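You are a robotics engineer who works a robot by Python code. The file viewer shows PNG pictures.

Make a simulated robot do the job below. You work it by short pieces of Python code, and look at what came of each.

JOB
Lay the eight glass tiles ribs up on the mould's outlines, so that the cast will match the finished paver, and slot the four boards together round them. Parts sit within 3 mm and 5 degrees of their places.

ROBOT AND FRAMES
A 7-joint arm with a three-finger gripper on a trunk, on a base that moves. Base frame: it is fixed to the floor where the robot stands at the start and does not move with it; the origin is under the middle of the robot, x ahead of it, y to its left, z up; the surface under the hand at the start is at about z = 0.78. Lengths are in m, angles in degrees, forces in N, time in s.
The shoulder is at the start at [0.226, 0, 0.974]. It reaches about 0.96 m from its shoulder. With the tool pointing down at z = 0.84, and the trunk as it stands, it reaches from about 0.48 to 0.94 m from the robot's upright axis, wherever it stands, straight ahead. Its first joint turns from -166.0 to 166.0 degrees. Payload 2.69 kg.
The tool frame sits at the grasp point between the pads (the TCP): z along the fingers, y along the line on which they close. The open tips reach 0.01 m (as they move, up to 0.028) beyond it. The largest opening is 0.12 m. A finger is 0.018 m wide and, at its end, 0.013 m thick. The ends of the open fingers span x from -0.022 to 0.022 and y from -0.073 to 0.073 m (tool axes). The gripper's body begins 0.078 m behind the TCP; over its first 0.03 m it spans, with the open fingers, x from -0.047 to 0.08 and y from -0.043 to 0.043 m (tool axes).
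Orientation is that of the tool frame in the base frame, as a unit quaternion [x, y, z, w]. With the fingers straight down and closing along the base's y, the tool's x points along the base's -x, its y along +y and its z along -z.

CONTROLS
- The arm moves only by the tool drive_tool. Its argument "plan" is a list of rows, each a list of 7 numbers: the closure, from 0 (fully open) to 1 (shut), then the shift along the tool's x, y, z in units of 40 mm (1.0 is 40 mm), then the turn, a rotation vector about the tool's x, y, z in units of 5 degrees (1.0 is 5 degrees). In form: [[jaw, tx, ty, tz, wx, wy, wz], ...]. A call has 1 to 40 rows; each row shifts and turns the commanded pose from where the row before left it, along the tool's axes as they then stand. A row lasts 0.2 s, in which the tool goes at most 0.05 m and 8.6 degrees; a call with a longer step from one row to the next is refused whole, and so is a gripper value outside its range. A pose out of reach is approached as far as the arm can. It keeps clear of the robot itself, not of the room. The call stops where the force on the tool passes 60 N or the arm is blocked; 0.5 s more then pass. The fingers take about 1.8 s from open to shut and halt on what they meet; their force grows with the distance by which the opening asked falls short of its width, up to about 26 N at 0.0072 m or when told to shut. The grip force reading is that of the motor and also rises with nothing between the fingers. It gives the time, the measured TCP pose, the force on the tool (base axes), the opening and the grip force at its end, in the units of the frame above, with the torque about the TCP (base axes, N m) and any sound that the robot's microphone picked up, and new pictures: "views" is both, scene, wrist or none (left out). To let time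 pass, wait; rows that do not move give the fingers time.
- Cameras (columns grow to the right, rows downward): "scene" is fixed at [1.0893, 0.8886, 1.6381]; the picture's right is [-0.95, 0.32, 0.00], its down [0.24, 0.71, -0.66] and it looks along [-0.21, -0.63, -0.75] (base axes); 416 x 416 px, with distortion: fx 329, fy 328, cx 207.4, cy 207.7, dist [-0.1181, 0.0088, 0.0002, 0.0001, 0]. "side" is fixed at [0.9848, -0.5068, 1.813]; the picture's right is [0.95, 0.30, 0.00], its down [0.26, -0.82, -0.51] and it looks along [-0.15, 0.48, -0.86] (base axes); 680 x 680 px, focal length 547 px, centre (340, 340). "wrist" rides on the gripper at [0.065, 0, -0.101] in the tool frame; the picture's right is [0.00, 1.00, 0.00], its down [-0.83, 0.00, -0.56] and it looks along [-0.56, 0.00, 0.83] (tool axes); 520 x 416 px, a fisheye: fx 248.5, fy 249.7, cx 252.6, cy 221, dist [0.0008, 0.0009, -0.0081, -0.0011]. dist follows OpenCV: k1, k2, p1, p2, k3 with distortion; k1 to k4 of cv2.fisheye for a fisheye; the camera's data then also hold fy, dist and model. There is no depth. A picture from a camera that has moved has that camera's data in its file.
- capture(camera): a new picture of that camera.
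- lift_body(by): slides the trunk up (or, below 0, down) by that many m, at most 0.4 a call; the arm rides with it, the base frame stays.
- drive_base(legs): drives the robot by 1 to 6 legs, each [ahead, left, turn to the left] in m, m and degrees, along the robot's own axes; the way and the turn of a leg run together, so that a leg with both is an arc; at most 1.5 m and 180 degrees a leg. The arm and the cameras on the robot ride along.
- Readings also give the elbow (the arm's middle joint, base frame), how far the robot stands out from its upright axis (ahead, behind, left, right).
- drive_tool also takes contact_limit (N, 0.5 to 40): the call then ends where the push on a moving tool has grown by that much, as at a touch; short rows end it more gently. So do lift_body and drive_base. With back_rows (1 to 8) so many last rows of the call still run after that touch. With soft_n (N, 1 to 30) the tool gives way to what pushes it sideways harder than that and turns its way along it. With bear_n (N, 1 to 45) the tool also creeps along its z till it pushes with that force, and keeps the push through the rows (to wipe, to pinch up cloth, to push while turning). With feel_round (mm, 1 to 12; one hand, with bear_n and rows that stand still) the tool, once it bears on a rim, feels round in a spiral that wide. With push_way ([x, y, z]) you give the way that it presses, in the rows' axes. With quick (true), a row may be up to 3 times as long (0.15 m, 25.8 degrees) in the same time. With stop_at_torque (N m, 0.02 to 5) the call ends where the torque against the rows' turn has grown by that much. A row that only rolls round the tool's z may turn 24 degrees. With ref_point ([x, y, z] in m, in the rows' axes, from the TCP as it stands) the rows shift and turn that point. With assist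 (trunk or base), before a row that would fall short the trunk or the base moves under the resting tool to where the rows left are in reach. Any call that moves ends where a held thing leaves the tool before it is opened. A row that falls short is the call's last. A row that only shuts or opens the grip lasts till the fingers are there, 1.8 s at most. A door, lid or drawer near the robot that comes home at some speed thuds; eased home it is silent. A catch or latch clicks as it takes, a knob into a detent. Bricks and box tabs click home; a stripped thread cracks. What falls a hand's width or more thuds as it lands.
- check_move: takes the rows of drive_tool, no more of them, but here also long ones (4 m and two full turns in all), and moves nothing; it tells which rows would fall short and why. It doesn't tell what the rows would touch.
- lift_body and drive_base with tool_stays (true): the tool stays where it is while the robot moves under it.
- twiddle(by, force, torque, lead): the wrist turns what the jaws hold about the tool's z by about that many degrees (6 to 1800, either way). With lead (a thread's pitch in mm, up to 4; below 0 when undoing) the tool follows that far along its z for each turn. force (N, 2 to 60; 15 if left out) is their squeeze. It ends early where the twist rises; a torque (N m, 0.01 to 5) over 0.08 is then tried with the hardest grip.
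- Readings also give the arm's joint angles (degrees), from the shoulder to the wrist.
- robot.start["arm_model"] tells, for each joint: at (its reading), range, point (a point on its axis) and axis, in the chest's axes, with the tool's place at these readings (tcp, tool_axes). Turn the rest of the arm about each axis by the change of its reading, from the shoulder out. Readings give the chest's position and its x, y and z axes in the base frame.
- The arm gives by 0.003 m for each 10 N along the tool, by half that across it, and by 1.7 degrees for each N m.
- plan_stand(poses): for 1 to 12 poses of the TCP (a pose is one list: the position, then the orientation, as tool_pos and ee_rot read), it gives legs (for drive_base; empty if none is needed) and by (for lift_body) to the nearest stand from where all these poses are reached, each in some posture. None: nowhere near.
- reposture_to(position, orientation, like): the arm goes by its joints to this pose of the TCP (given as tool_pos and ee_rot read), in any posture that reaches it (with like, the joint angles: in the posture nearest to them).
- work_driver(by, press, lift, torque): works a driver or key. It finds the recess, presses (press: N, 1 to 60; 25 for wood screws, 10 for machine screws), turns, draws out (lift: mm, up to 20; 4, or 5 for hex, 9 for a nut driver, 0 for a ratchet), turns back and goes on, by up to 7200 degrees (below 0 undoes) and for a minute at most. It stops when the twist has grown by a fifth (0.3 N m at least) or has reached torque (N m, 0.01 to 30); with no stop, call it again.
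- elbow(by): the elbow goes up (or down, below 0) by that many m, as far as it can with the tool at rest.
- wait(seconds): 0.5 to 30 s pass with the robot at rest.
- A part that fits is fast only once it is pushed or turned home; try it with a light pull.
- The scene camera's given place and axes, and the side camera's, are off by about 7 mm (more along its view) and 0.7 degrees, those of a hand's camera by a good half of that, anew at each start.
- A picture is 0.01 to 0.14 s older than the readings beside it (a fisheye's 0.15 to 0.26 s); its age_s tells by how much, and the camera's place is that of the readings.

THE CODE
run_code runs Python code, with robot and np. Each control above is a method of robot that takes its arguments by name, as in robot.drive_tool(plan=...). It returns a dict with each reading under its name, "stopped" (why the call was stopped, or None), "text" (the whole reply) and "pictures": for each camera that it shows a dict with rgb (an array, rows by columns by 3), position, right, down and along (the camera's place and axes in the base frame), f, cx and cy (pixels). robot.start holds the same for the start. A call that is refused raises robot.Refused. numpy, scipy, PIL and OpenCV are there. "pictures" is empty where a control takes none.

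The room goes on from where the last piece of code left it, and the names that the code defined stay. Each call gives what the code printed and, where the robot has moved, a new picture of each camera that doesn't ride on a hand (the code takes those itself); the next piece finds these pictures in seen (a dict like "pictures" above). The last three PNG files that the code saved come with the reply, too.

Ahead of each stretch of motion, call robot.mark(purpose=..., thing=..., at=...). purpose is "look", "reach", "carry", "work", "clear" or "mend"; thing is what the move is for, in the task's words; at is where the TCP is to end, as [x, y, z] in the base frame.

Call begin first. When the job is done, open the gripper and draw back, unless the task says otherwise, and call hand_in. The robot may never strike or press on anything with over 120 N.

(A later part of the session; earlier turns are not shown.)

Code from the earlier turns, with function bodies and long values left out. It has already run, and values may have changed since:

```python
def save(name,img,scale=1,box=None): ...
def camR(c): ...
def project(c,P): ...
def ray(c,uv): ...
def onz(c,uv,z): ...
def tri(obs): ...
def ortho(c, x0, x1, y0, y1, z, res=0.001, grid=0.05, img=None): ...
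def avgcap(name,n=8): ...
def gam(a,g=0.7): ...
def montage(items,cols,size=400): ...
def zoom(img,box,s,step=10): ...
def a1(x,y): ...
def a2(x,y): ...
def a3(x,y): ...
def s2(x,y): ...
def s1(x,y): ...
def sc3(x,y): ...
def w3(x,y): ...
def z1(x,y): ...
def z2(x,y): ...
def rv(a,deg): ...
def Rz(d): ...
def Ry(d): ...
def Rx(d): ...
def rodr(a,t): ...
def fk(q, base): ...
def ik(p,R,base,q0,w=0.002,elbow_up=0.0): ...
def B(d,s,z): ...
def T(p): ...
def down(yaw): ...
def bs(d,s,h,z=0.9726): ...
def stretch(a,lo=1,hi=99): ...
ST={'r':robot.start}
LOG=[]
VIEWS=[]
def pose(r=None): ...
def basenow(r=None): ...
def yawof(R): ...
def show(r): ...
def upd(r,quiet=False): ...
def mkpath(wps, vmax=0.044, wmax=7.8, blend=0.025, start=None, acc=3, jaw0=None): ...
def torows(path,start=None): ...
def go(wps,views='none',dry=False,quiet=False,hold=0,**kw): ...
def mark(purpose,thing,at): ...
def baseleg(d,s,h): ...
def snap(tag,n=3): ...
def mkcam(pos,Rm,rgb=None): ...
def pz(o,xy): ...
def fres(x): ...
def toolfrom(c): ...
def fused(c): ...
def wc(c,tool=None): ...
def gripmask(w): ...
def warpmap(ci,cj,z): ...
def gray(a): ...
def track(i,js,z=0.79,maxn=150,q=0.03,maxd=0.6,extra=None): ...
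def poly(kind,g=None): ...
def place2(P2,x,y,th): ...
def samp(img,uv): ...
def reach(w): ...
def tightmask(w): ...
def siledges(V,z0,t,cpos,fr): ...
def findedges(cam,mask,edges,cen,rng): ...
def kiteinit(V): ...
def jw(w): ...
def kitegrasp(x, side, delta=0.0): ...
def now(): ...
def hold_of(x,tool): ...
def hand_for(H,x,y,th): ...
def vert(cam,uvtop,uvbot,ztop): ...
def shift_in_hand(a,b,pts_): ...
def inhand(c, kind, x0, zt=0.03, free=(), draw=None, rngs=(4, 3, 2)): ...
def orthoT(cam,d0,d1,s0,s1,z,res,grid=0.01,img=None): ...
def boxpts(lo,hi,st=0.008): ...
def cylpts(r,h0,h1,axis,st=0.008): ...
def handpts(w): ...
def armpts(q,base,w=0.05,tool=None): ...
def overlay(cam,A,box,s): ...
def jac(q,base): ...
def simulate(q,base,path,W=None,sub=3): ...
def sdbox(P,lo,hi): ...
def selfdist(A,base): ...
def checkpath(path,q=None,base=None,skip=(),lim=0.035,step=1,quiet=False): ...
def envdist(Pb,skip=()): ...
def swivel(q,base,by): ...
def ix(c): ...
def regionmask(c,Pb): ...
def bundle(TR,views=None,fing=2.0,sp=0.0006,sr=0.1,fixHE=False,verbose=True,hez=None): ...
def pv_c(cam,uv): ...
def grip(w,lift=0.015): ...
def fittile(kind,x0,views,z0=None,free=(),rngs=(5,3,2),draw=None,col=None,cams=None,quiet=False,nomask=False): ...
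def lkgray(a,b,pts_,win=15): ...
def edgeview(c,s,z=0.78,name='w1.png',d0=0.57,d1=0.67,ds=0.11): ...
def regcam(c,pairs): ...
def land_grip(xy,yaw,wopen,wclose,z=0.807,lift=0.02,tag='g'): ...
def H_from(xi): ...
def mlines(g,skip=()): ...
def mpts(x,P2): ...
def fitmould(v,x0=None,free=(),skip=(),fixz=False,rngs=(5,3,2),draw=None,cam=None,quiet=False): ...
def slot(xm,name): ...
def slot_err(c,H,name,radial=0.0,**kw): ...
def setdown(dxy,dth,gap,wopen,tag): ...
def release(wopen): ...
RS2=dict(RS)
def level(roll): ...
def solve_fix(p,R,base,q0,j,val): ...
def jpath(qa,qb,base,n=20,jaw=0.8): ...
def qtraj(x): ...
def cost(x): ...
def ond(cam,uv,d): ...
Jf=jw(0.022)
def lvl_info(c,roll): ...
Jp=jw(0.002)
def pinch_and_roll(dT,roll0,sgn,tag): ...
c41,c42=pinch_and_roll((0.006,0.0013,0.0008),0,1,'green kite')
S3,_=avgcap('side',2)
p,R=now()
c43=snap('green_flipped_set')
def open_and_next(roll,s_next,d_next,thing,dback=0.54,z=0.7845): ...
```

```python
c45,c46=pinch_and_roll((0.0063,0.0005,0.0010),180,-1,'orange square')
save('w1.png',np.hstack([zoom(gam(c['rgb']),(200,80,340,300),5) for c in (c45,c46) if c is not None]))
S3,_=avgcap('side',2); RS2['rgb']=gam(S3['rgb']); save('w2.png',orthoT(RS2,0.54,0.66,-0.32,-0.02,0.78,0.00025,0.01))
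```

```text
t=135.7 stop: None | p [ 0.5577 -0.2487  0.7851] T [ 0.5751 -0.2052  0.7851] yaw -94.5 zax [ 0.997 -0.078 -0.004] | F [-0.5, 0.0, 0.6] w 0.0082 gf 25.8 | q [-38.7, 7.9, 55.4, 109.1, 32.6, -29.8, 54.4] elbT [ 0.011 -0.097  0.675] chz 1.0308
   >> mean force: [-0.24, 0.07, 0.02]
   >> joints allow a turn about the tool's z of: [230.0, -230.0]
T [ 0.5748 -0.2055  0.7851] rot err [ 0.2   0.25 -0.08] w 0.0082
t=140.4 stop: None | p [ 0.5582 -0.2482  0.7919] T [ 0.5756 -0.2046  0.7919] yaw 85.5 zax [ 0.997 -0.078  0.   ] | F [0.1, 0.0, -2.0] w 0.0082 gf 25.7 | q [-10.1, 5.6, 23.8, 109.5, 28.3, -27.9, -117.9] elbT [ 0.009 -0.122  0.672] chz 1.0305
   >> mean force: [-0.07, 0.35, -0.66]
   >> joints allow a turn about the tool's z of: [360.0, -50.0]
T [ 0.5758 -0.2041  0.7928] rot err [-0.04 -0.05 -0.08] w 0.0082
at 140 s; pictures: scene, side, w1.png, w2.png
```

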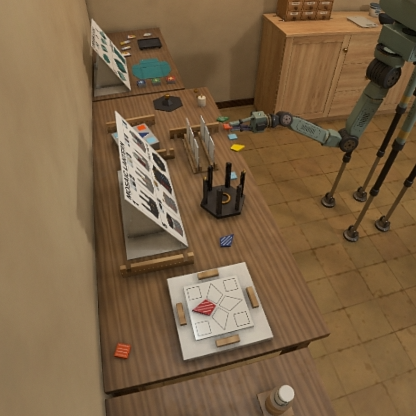

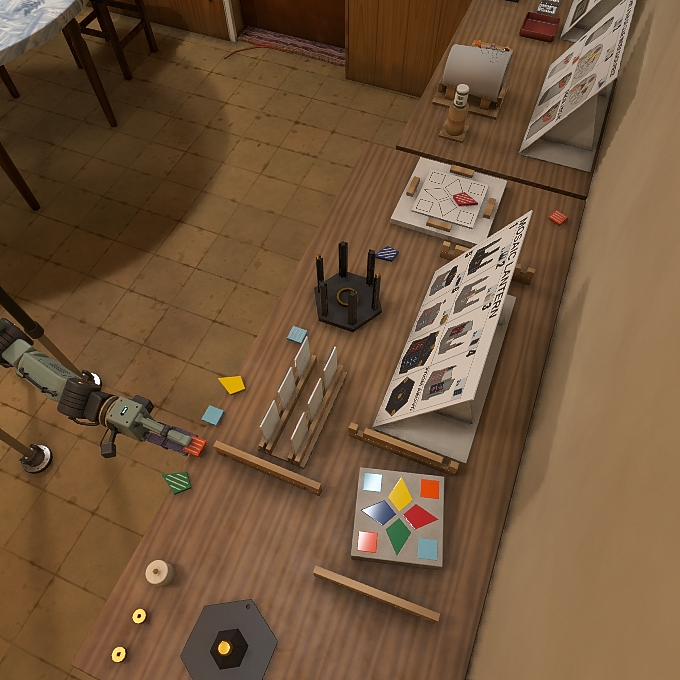

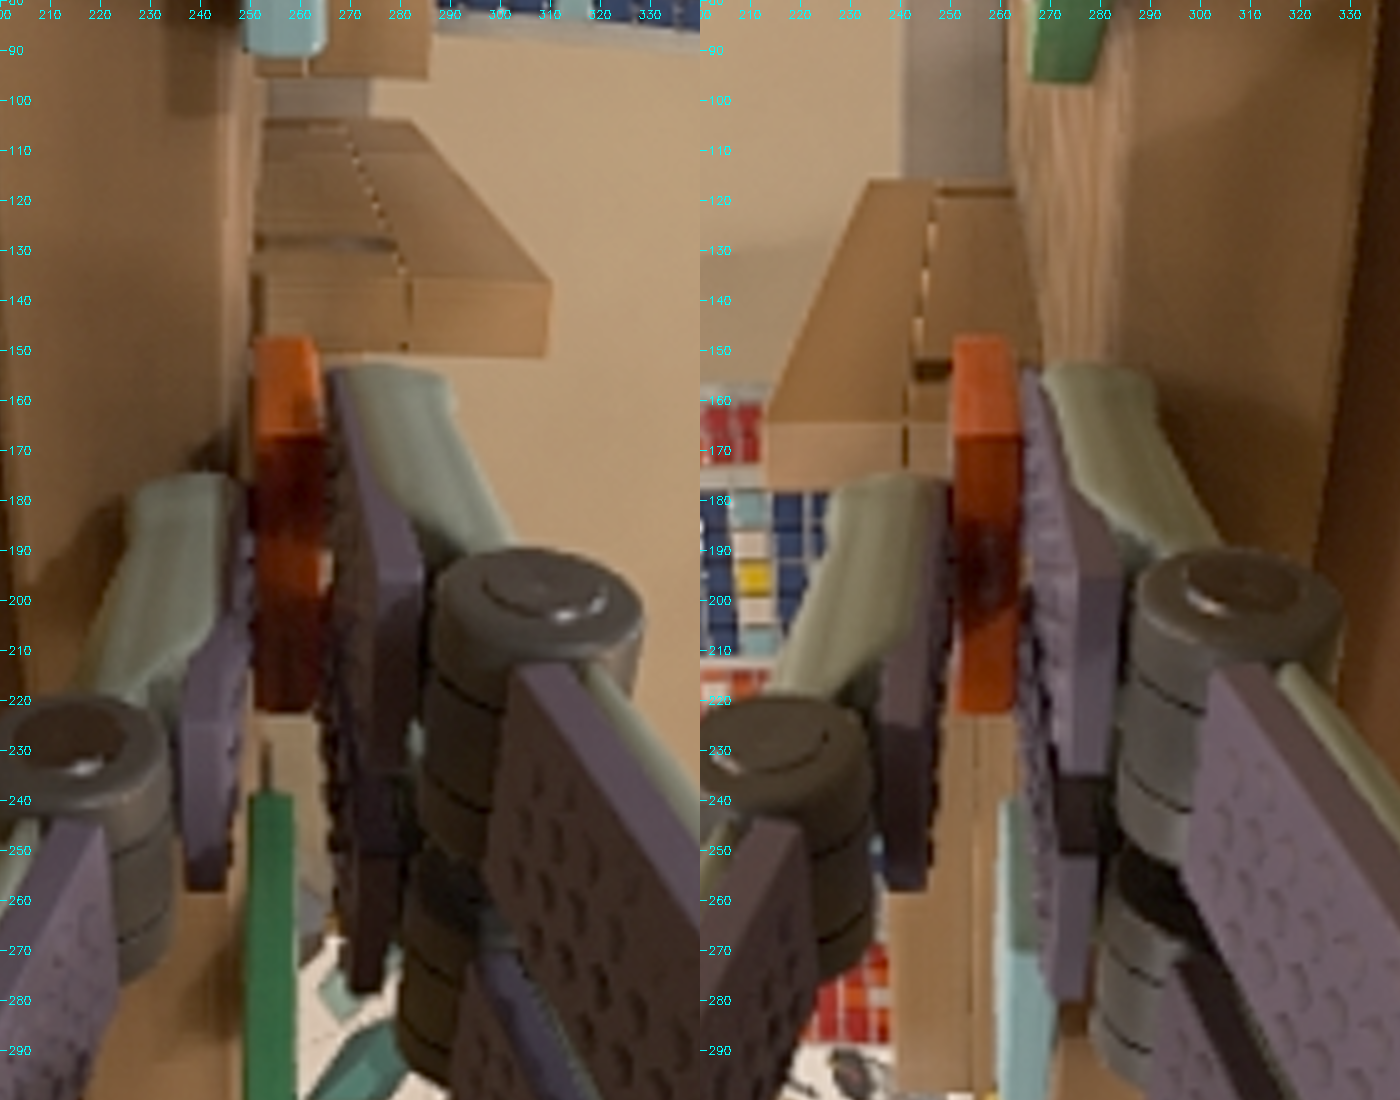

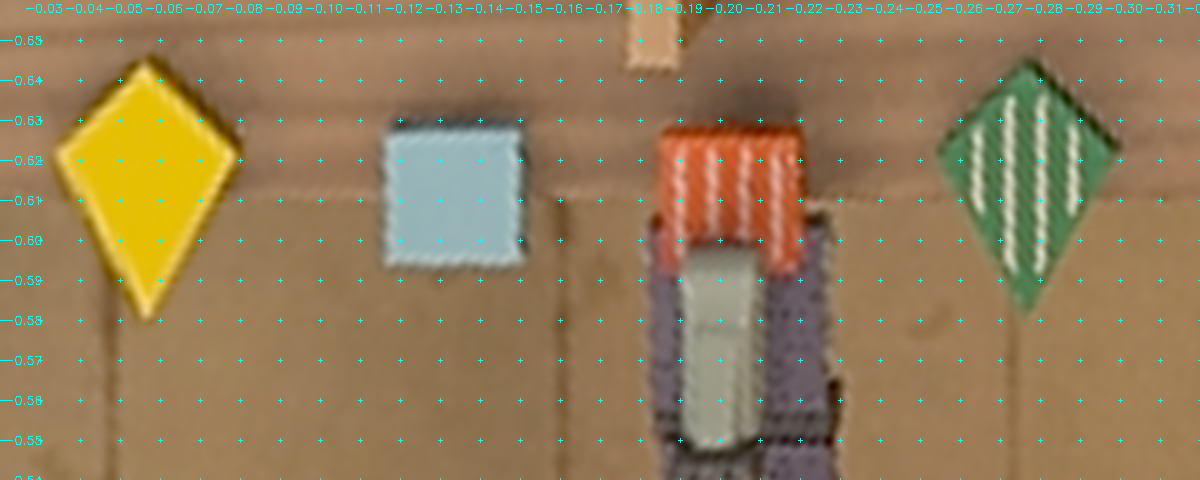

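```python
p,R=now()
r=go([(p+B(0.0006,0,-0.0083),level(0),Jp)],start=(p,R),vmax=0.004,acc=2,hold=2)
c47=snap('orange_flipped_set'); lvl_info(c47,0)
save('w1.png',zoom(gam(c47['rgb']),(200,80,340,300),5))
S3,_=avgcap('side',2); RS2['rgb']=gam(S3['rgb']); save('w2.png',orthoT(RS2,0.54,0.66,-0.32,-0.02,0.78,0.00025,0.01))
```

```text
t=141.7 stop: None | p [ 0.5581 -0.2462  0.784 ] T [ 0.5753 -0.2027  0.784 ] yaw 85.5 zax [ 0.997 -0.078  0.   ] | F [-0.1, -0.1, -1.1] w 0.0082 gf 25.8 | q [-9.9, 5.2, 23.6, 108.7, 29.2, -26.8, -118.8] elbT [ 0.005 -0.125  0.671] chz 1.0305
   >> mean force: [0.24, 0.27, -0.36]
   >> joints allow a turn about the tool's z of: [360.0, -50.0]
   err mm [-1.   1.5 -0.5] deg [ 0.    0.   -0.07]
T [ 0.5754 -0.203   0.7844] rot err [-0.04 -0.04 -0.09] w 0.0082
at 142 s; pictures: scene, side, w1.png, w2.png
```

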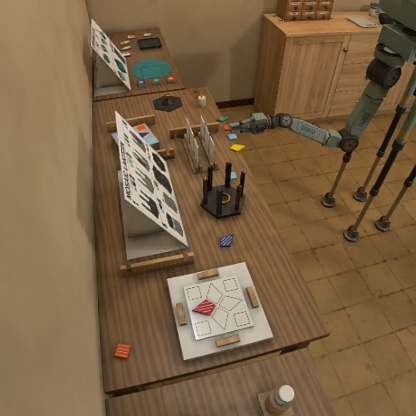

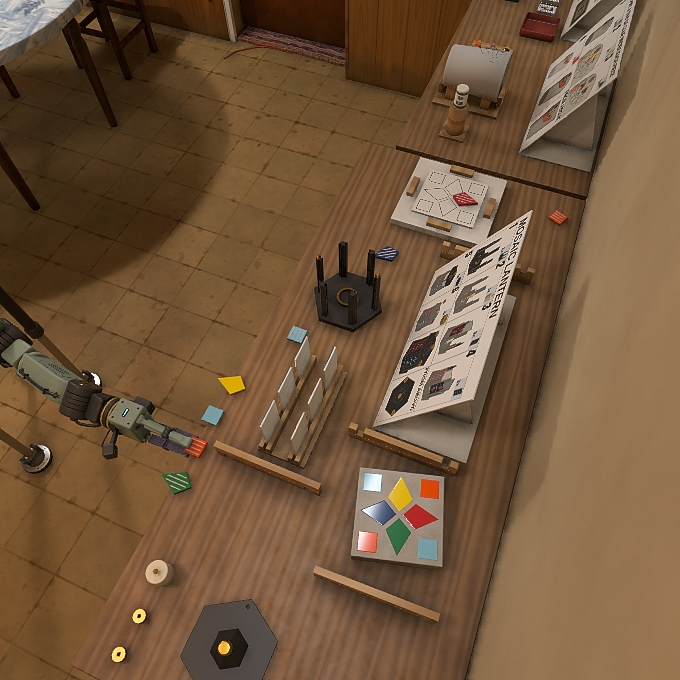

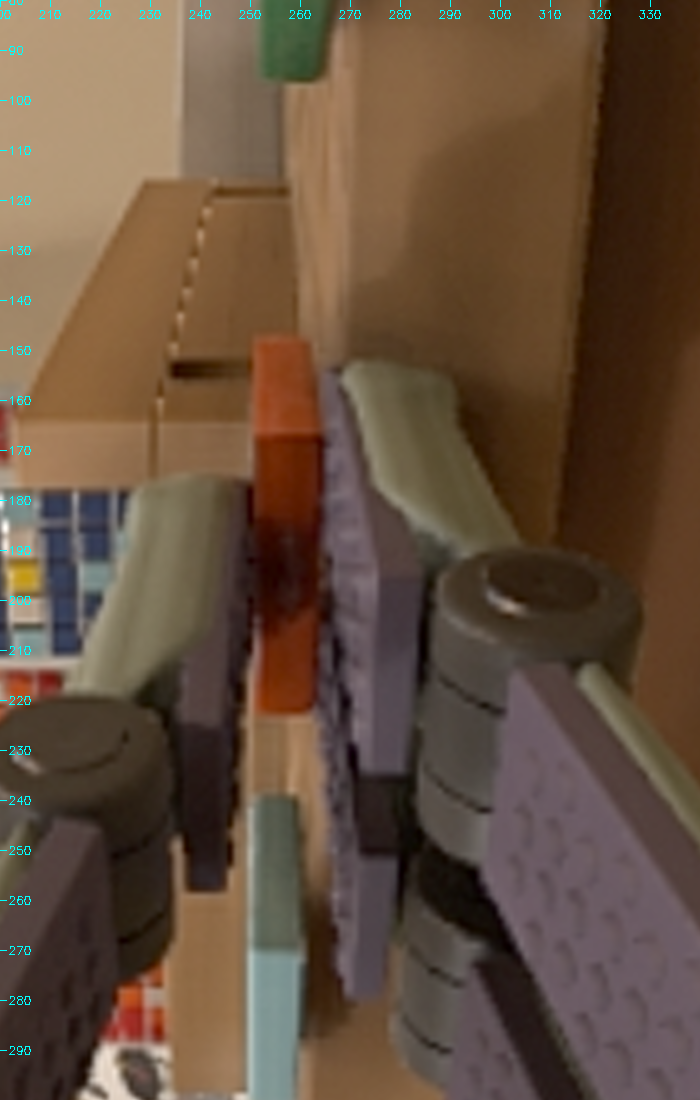

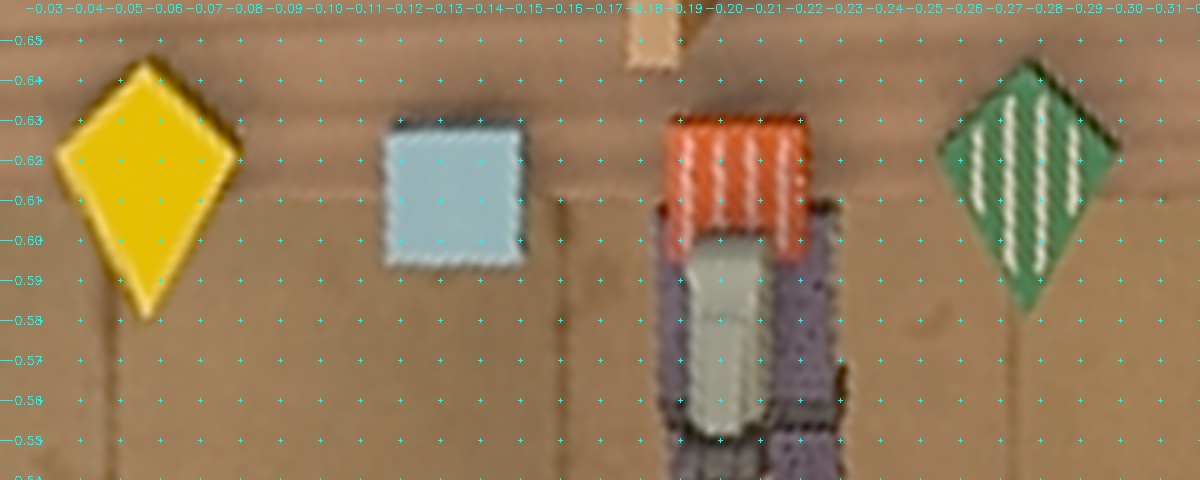

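```python
import inspect
c=open_and_next(0,-0.1335,0.568,'pale blue square tile')
```

```text
t=145.2 stop: None | p [ 0.5561 -0.1776  0.7838] T [ 0.5681 -0.1344  0.7838] yaw 85.8 zax [ 0.997 -0.074  0.   ] | F [-0.3, -0.9, 0.1] w 0.0225 gf 0.1 | q [-13.2, 2.5, 16.6, 111.6, 7.2, -24.2, -97.4] elbT [-0.011 -0.119  0.67 ] chz 1.0306
   >> mean force: [0.0, -0.16, -0.19]
   >> joints allow a turn about the tool's z of: [270.0, -70.0]
   err mm [ 0.  -0.9 -0.7] deg [-0.23  0.01  0.16]
T [ 0.5685 -0.1339  0.7846] rot err [-0.2   0.02  0.21] w 0.0225
at 145 s; pictures: scene, side, w1.png, w2.png
```

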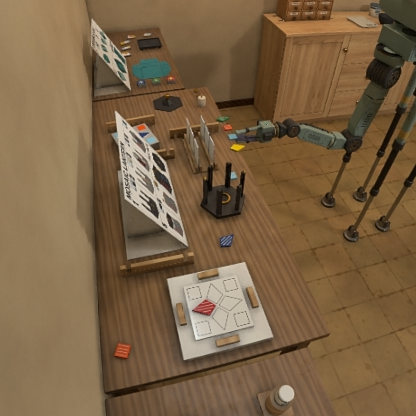

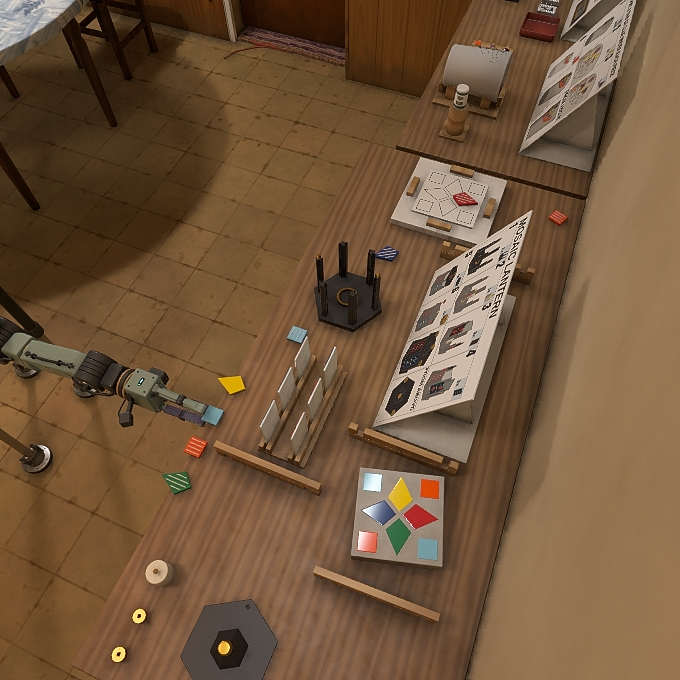

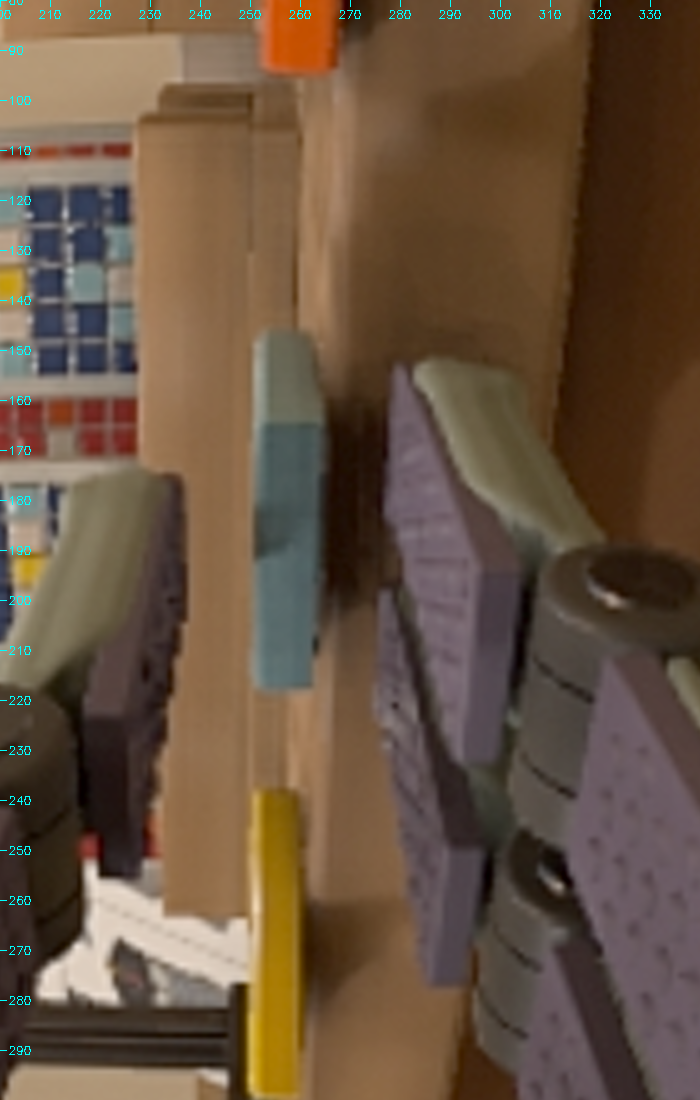

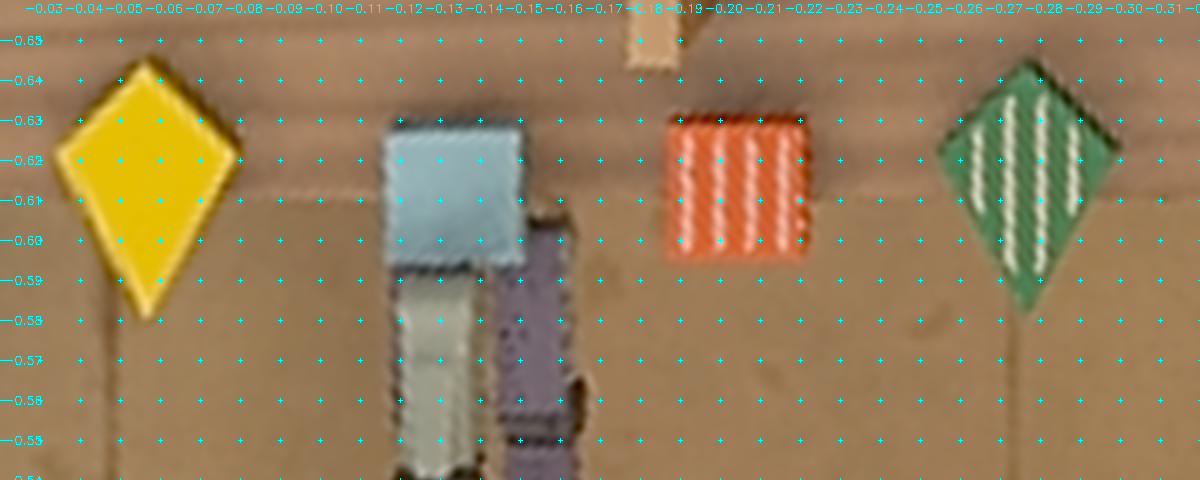

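```python
nv=[v for v in VIEWS if v['tag']=='near']
for v in nv[-3:]: print(T(fused(v)[0]))
for v in VIEWS[-6:]: print(v['tag'],T(fused(v)[0]),v['w'])
mark('reach','pale blue square tile (to turn it over)',B(0.5745,-0.1335,0.784))
c1,c2=pinch_and_roll((0.0061,0.0003,-0.0005),0,+1,'pale blue square')
save('w1.png',np.hstack([zoom(gam(x['rgb']),(200,80,340,300),3.5) for x in (c1,c2) if x is not None]))
```

```text
[ 0.5683 -0.2065  0.7828]
[ 0.5685 -0.1339  0.7846]
green_flipped_set [ 0.5735 -0.2779  0.7854] 0.0079
near [ 0.5683 -0.2065  0.7828] 0.0223
orange square_pinched [ 0.5748 -0.2055  0.7851] 0.0082
orange square_rolled [ 0.5758 -0.2041  0.7928] 0.0082
orange_flipped_set [ 0.5754 -0.203   0.7844] 0.0082
near [ 0.5685 -0.1339  0.7846] 0.0225
t=147.5 stop: None | p [ 0.5617 -0.1794  0.7842] T [ 0.5738 -0.1358  0.7842] yaw 85.4 zax [ 0.997 -0.08   0.004] | F [0.4, -0.2, 2.1] w 0.0082 gf 25.9 | q [-13.4, 3.3, 16.6, 110.4, 5.6, -23.6, -95.8] elbT [-0.003 -0.12   0.673] chz 1.0306
   >> mean force: [0.13, 0.11, 0.56]
   >> joints allow a turn about the tool's z of: [360.0, -70.0]
T [ 0.5741 -0.1352  0.7846] rot err [ 0.31 -0.15 -0.11] w 0.0082
t=152.2 stop: None | p [ 0.5619 -0.1758  0.7889] T [ 0.5737 -0.1322  0.7889] yaw -94.2 zax [ 0.997 -0.073 -0.005] | F [-1.0, -0.9, -0.4] w 0.0082 gf 26.0 | q [-35.5, 4.6, 40.1, 111.3, 8.7, -25.6, 79.2] elbT [-0.002 -0.104  0.672] chz 1.0304
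   >> mean force: [-0.04, -0.03, -0.12]
   >> joints allow a turn about the tool's z of: [230.0, -250.0]
T [ 0.5735 -0.1333  0.7894] rot err [-0.07  0.31  0.16] w 0.0082
at 152 s; pictures: scene, side, w1.png
```

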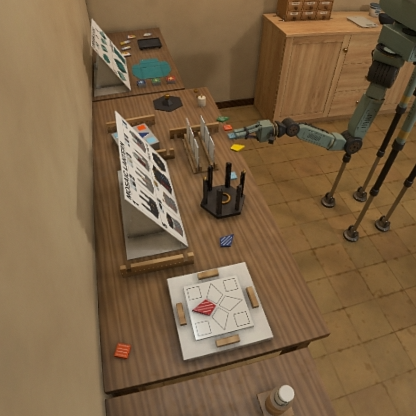

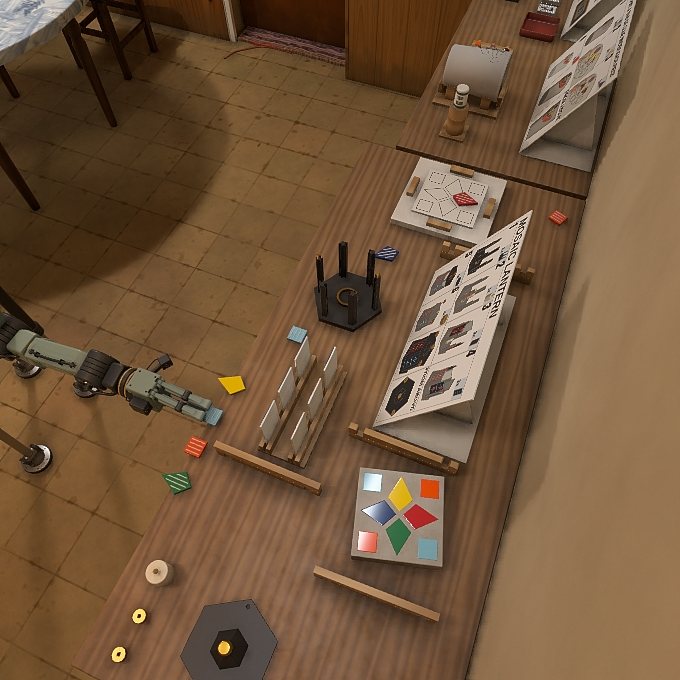

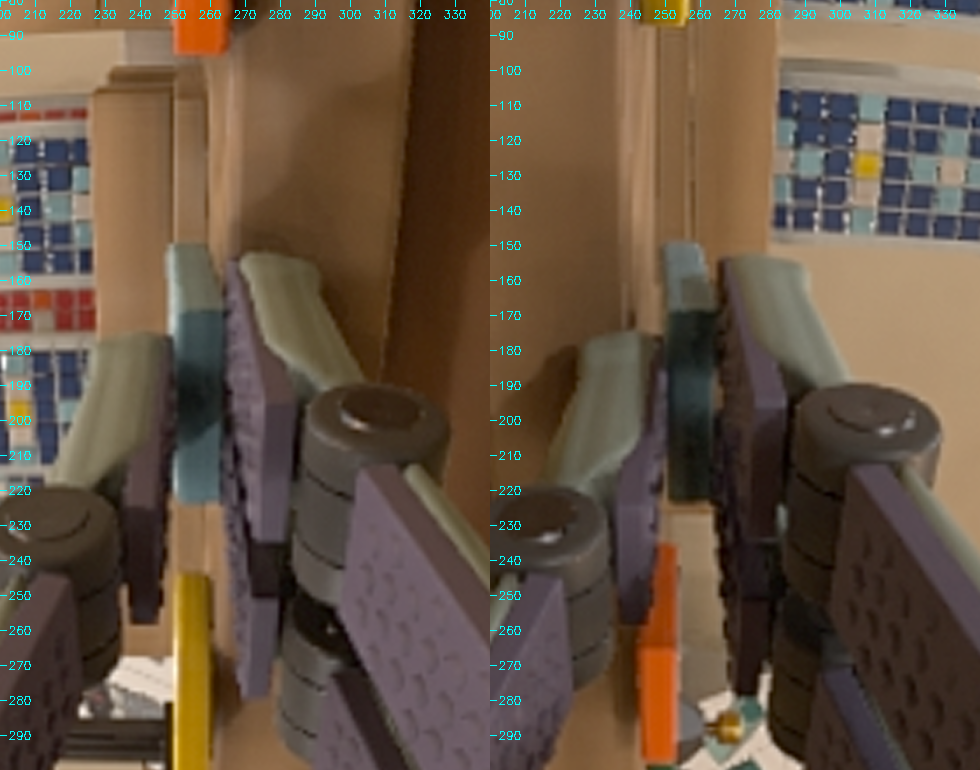

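```python
for l in LOG[-9:]: print(l['clock'],T(l['tool_pos']),l.get('mean force'),l['gripper_width'])
mark('carry','pale blue square tile',B(0.5755,-0.1333,0.7843))
p,R=now()
r=go([(B(0.5753,-0.1333,0.7865),level(180),Jp),(B(0.5755,-0.1333,0.7845),level(180),Jp)],start=(p,R),vmax=0.003,acc=1,blend=0,hold=2)
c=snap('lb_flipped_set'); lvl_info(c,180)
save('w1.png',zoom(gam(c['rgb']),(200,80,340,300),5))
S3,_=avgcap('side',2); RS2['rgb']=gam(S3['rgb']); save('w2.png',orthoT(RS2,0.54,0.66,-0.32,-0.02,0.78,0.00025,0.01))
```

```text
134.3 [ 0.575  -0.2053  0.7852] None 0.0223
135.7 [ 0.5751 -0.2052  0.7851] [-0.24, 0.07, 0.02] 0.0082
140.4 [ 0.5756 -0.2046  0.7919] [-0.07, 0.35, -0.66] 0.0082
141.7 [ 0.5753 -0.2027  0.784 ] [0.24, 0.27, -0.36] 0.0082
142.7 [ 0.5753 -0.2027  0.7841] [0.07, 0.01, -0.08] 0.0225
145.2 [ 0.5681 -0.1344  0.7838] [0.0, -0.16, -0.19] 0.0225
146.1 [ 0.5726 -0.1328  0.7843] None 0.0225
147.5 [ 0.5738 -0.1358  0.7842] [0.13, 0.11, 0.56] 0.0082
152.2 [ 0.5737 -0.1322  0.7889] [-0.04, -0.03, -0.12] 0.0082
t=153.1 stop: None | p [ 0.5647 -0.1793  0.7867] T [ 0.5768 -0.1354  0.7867] yaw -94.3 zax [ 0.997 -0.075  0.007] | F [0.0, 0.4, 1.7] w 0.0082 gf 26.0 | q [-35.3, 4.5, 39.9, 110.2, 9.6, -23.8, 78.7] elbT [-0.002 -0.107  0.674] chz 1.0304
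   >> mean force: [-0.41, -0.63, 0.63]
   >> joints allow a turn about the tool's z of: [230.0, -250.0]
   err mm [ 1.1 -2.2  2.2] deg [ 0.27 -0.41  0.1 ]
T [ 0.5758 -0.1349  0.786 ] rot err [ 0.37 -0.38  0.11] w 0.0082
at 153 s; pictures: scene, side, w1.png, w2.png
```

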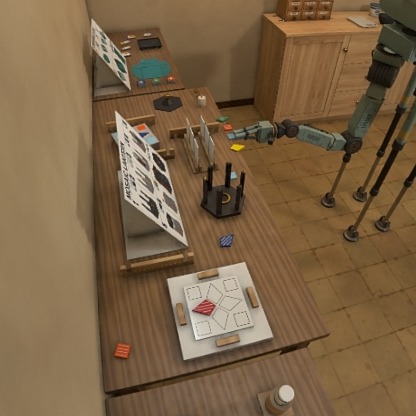

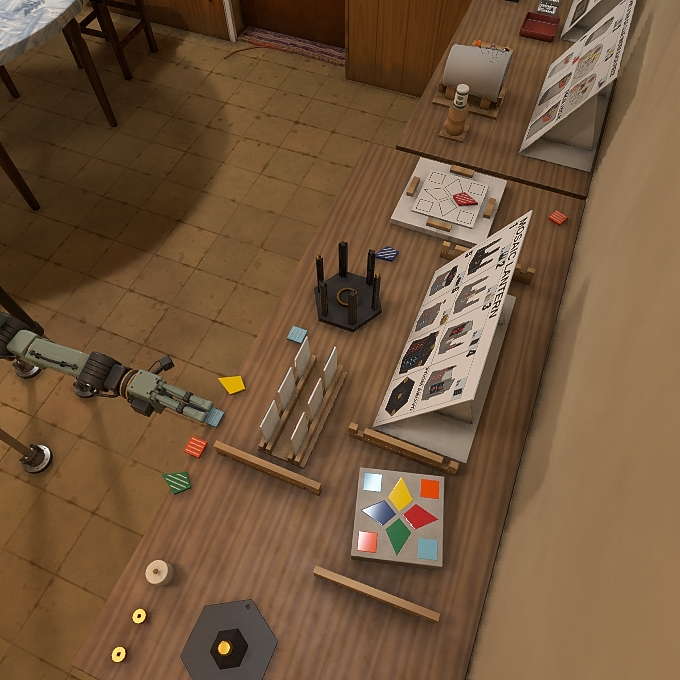

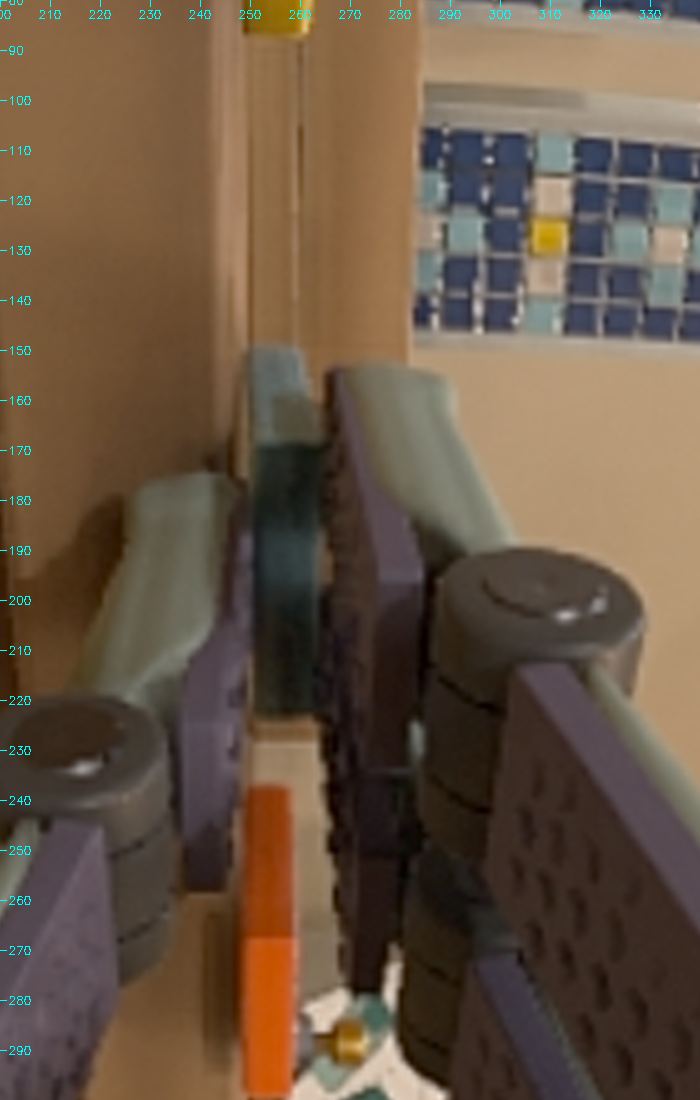

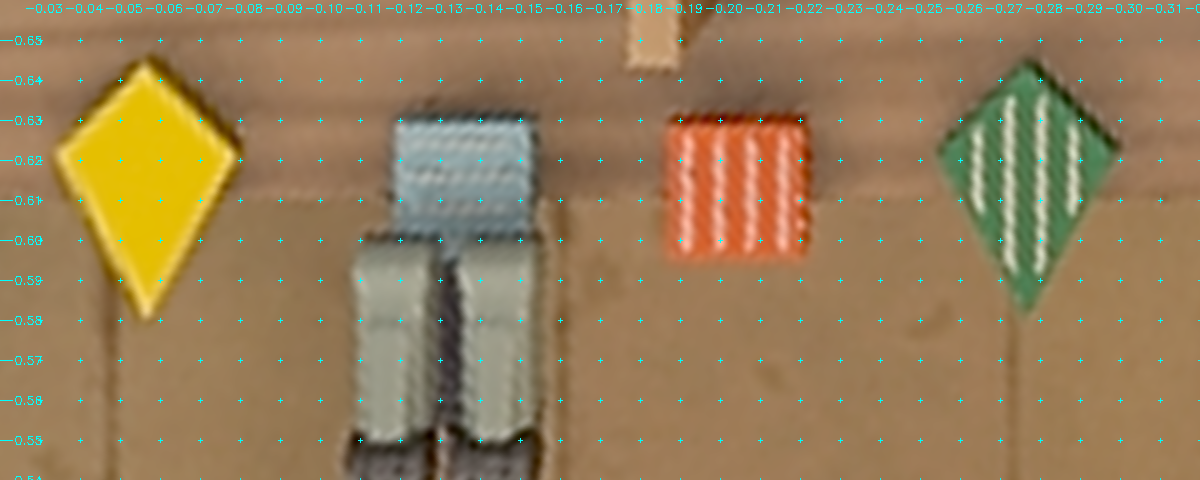

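```python
def open_and_next(roll,s_next,d_next,thing,dback=0.54,z=0.7845,dz=0.0):
    if dz:
        v=pose()[1].T@np.array([0,0,dz])/0.04
        r=upd(robot.drive_tool(plan=[[Jp,*map(float,v),0,0,0],[Jp,0,0,0,0,0,0]]))
    mark('clear','turned tile',B(dback,T(pose()[0])[1],z))
    r=upd(robot.drive_tool(plan=[[Jf,0,0,0,0,0,0]]*2),True); ST['jaw']=Jf
    p,R=pose(); s0=T(p)[1]
    mark('reach',thing+' (to turn it over)',B(0.573,s_next,z))
    wp=[(B(dback-0.006,s0,z),level(roll),Jf),(B(dback-0.006,s_next,z),level(roll),Jf),(B(d_next,s_next,z),level(roll),Jf)]
    r=go(wp,vmax=0.02,blend=0.007,hold=2)
    c=snap('near'); lvl_info(c,roll)
    save('w1.png',zoom(gam(c['rgb']),(200,80,340,300),5))
    S3,_=avgcap('side',2); RS2['rgb']=gam(S3['rgb']); save('w2.png',orthoT(RS2,0.54,0.66,-0.32,-0.02,0.78,0.00025,0.01))
    return c
z=0.7845
wp=[(B(0.534,-0.135,z),level(180),Jf),(B(0.534,-0.056,z),level(180),Jf),(B(0.567,-0.056,z),level(180),Jf)]
path=mkpath(wp,vmax=0.02,blend=0.007); qs,_=checkpath(path)
print([ (np.round(T(p[0])[:2],3).tolist()) for p in path])
print(qs[-1])
for v in VIEWS[-14:]: print(v['tag'],T(fused(v)[0]),v['w'])
```

```text
10 rows q [-38.   3.  31. 111. -20. -25. 107.] elb [-0.009 -0.103  0.673] err 0.0000 margin [125.  62. 107.  29. 141.  89.  59.] self 0.063 {}
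[[0.57, -0.135], [0.557, -0.135], [0.539, -0.134], [0.534, -0.12], [0.534, -0.1], [0.534, -0.081], [0.535, -0.063], [0.548, -0.056], [0.561, -0.056], [0.567, -0.056]]
[-38.4412   3.0073  30.8055 111.059  -20.2795 -24.7853 106.996 ]
yel_set [ 0.611  -0.0499  0.8088] 0.0404
level0 [ 0.5049 -0.2762  0.7948] 0.0268
green_face_near [ 0.5665 -0.2793  0.7842] 0.0226
green kite_pinched [ 0.572  -0.2778  0.7846] 0.0079
green kite_rolled [ 0.5737 -0.2778  0.7883] 0.0079
green_flipped_set [ 0.5735 -0.2779  0.7854] 0.0079
near [ 0.5683 -0.2065  0.7828] 0.0223
orange square_pinched [ 0.5748 -0.2055  0.7851] 0.0082
orange square_rolled [ 0.5758 -0.2041  0.7928] 0.0082
orange_flipped_set [ 0.5754 -0.203   0.7844] 0.0082
near [ 0.5685 -0.1339  0.7846] 0.0225
pale blue square_pinched [ 0.5741 -0.1352  0.7846] 0.0082
pale blue square_rolled [ 0.5735 -0.1333  0.7894] 0.0082
lb_flipped_set [ 0.5758 -0.1349  0.786 ] 0.0082
at 153 s; pictures: none, as the robot has not moved
```

```python
c=open_and_next(180,-0.056,0.566,'yellow kite tile',dz=-0.0013)
```

```text
t=153.6 stop: None | p [ 0.5636 -0.1777  0.7843] T [ 0.5756 -0.1339  0.7843] yaw -94.3 zax [ 0.997 -0.075  0.011] | F [0.1, -0.1, 2.1] w 0.0082 gf 26.4 | q [-35.4, 4.4, 39.9, 110.0, 9.6, -23.2, 78.6] elbT [-0.004 -0.108  0.673] chz 1.0305
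   >> joints allow a turn about the tool's z of: [230.0, -250.0]
t=157.1 stop: None | p [ 0.5621 -0.0992  0.7853] T [ 0.5681 -0.0558  0.7853] yaw -94.4 zax [ 0.997 -0.077 -0.001] | F [0.2, -0.5, -1.1] w 0.0222 gf 0.2 | q [-37.6, 3.6, 29.9, 110.9, -20.2, -25.1, 106.5] elbT [-0.007 -0.102  0.673] chz 1.0304
   >> mean force: [0.16, 0.01, 0.09]
   >> joints allow a turn about the tool's z of: [70.0, -280.0]
   err mm [2.1 0.1 0.8] deg [-0.06  0.06 -0.01]
T [ 0.5675 -0.0559  0.786 ] rot err [-0.03 -0.03  0.03] w 0.0222
at 157 s; pictures: scene, side, w1.png, w2.png
```

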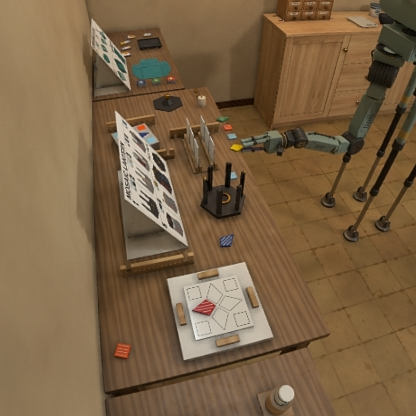

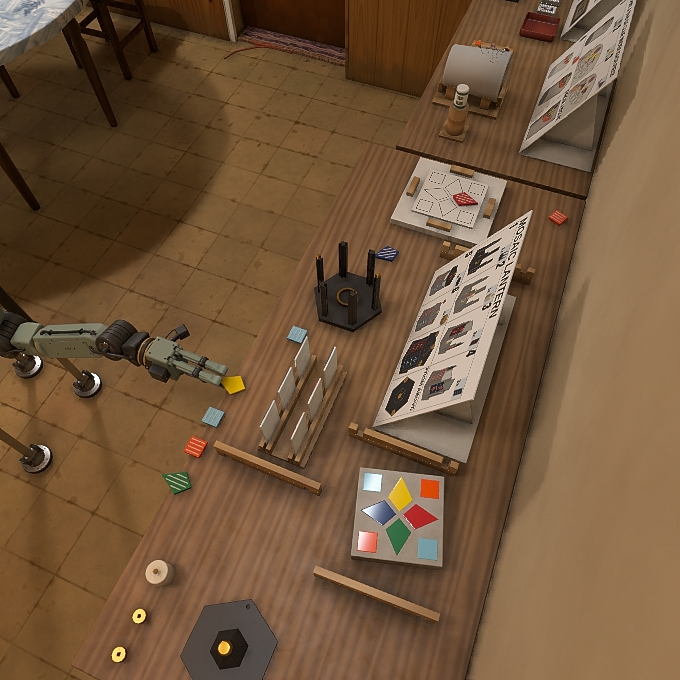

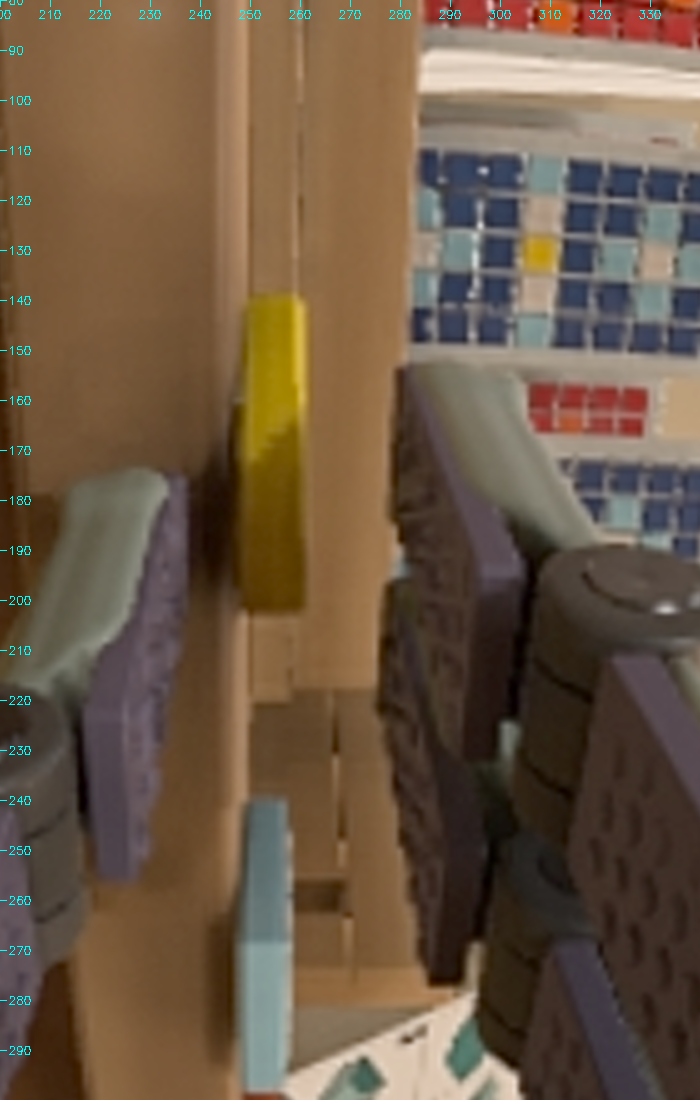

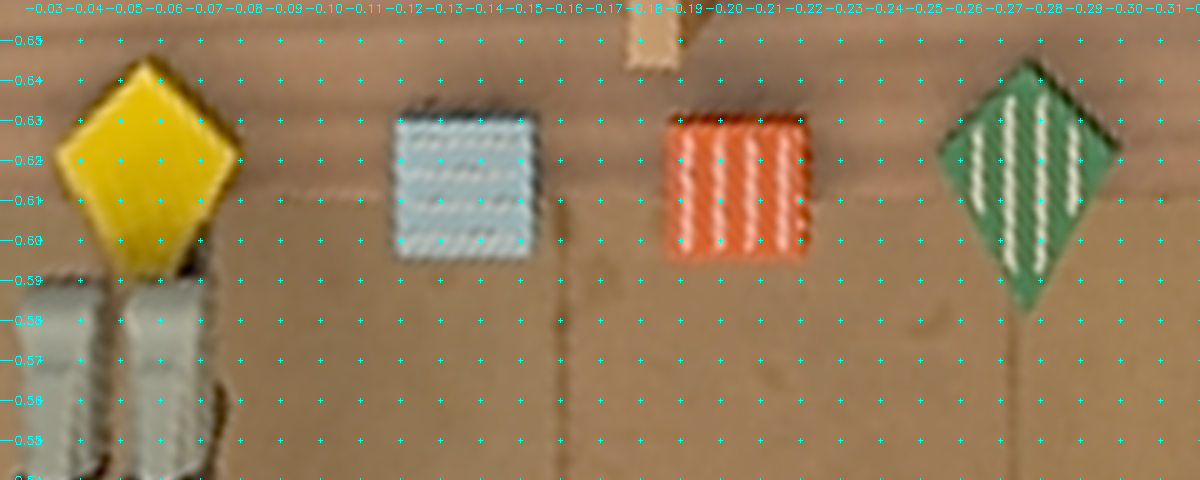

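```python
mark('reach','yellow kite tile (to turn it over)',B(0.573,-0.056,0.7845))
c1,c2=pinch_and_roll((0.0055,0.0,-0.0015),180,-1,'yellow kite')
save('w1.png',np.hstack([zoom(gam(x['rgb']),(200,80,340,300),3.5) for x in (c1,c2) if x is not None]))
```

```text
t=159.3 stop: None | p [ 0.565  -0.0981  0.7838] T [ 0.5709 -0.0545  0.7838] yaw -94.4 zax [ 0.997 -0.077  0.001] | F [0.0, 0.7, 0.8] w 0.0086 gf 26.3 | q [-37.3, 4.3, 30.0, 109.9, -19.8, -24.4, 105.9] elbT [-0.004 -0.101  0.671] chz 1.0304
   >> mean force: [-0.1, -0.01, 0.58]
   >> joints allow a turn about the tool's z of: [70.0, -280.0]
T [ 0.5708 -0.0548  0.7843] rot err [-0.11 -0.07 -0.01] w 0.0086
check the grip
at 159 s; pictures: scene, side, w1.png
```

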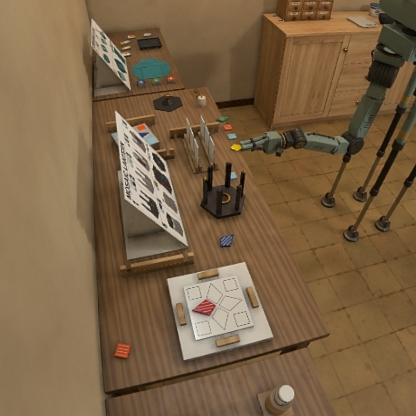

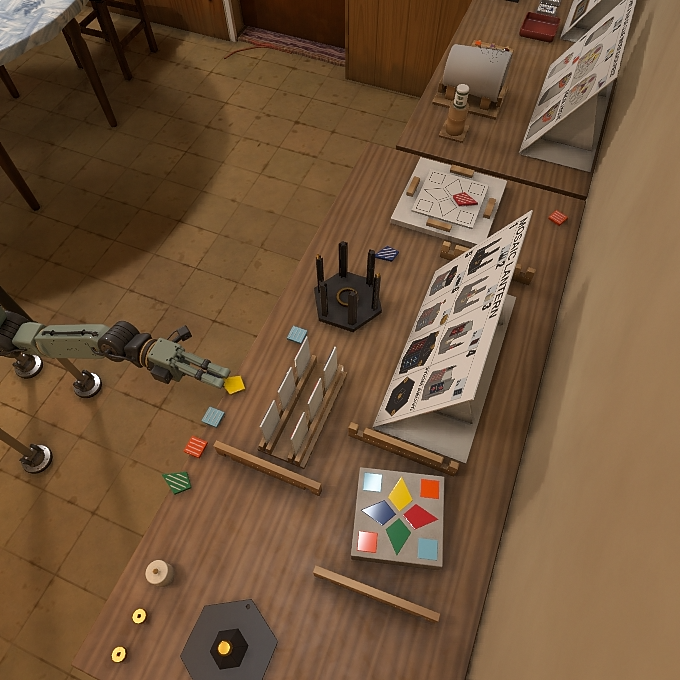

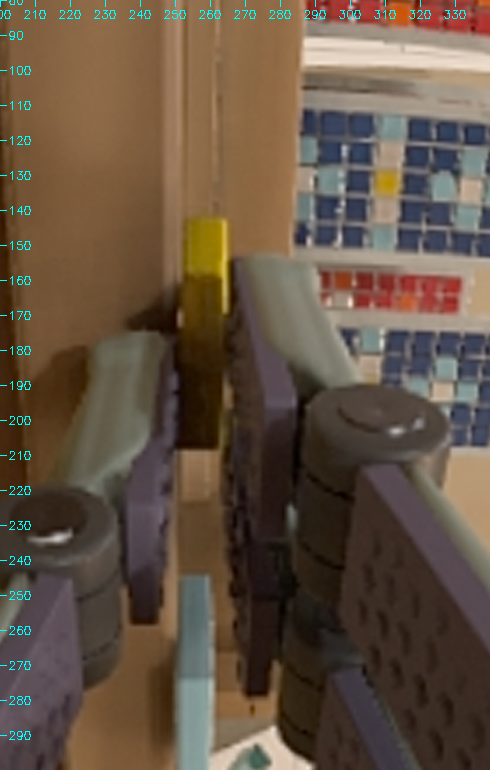

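```python
g=[v for v in VIEWS if v['tag']=='green kite_pinched'][-1]
c=snap('yellow kite_pinched',6); print(c['w'], robot.capture(camera='wrist').get('gripper_width'))
save('w1.png',np.hstack([zoom(gam(x['rgb']),(220,120,300,240),7) for x in (g,c)]))
S3,_=avgcap('side',4); RS2['rgb']=gam(S3['rgb']); save('w2.png',orthoT(RS2,0.54,0.66,-0.17,-0.0,0.78,0.0002,0.01))
```

```text
0.0086 None
at 159 s; pictures: w1.png, w2.png
```

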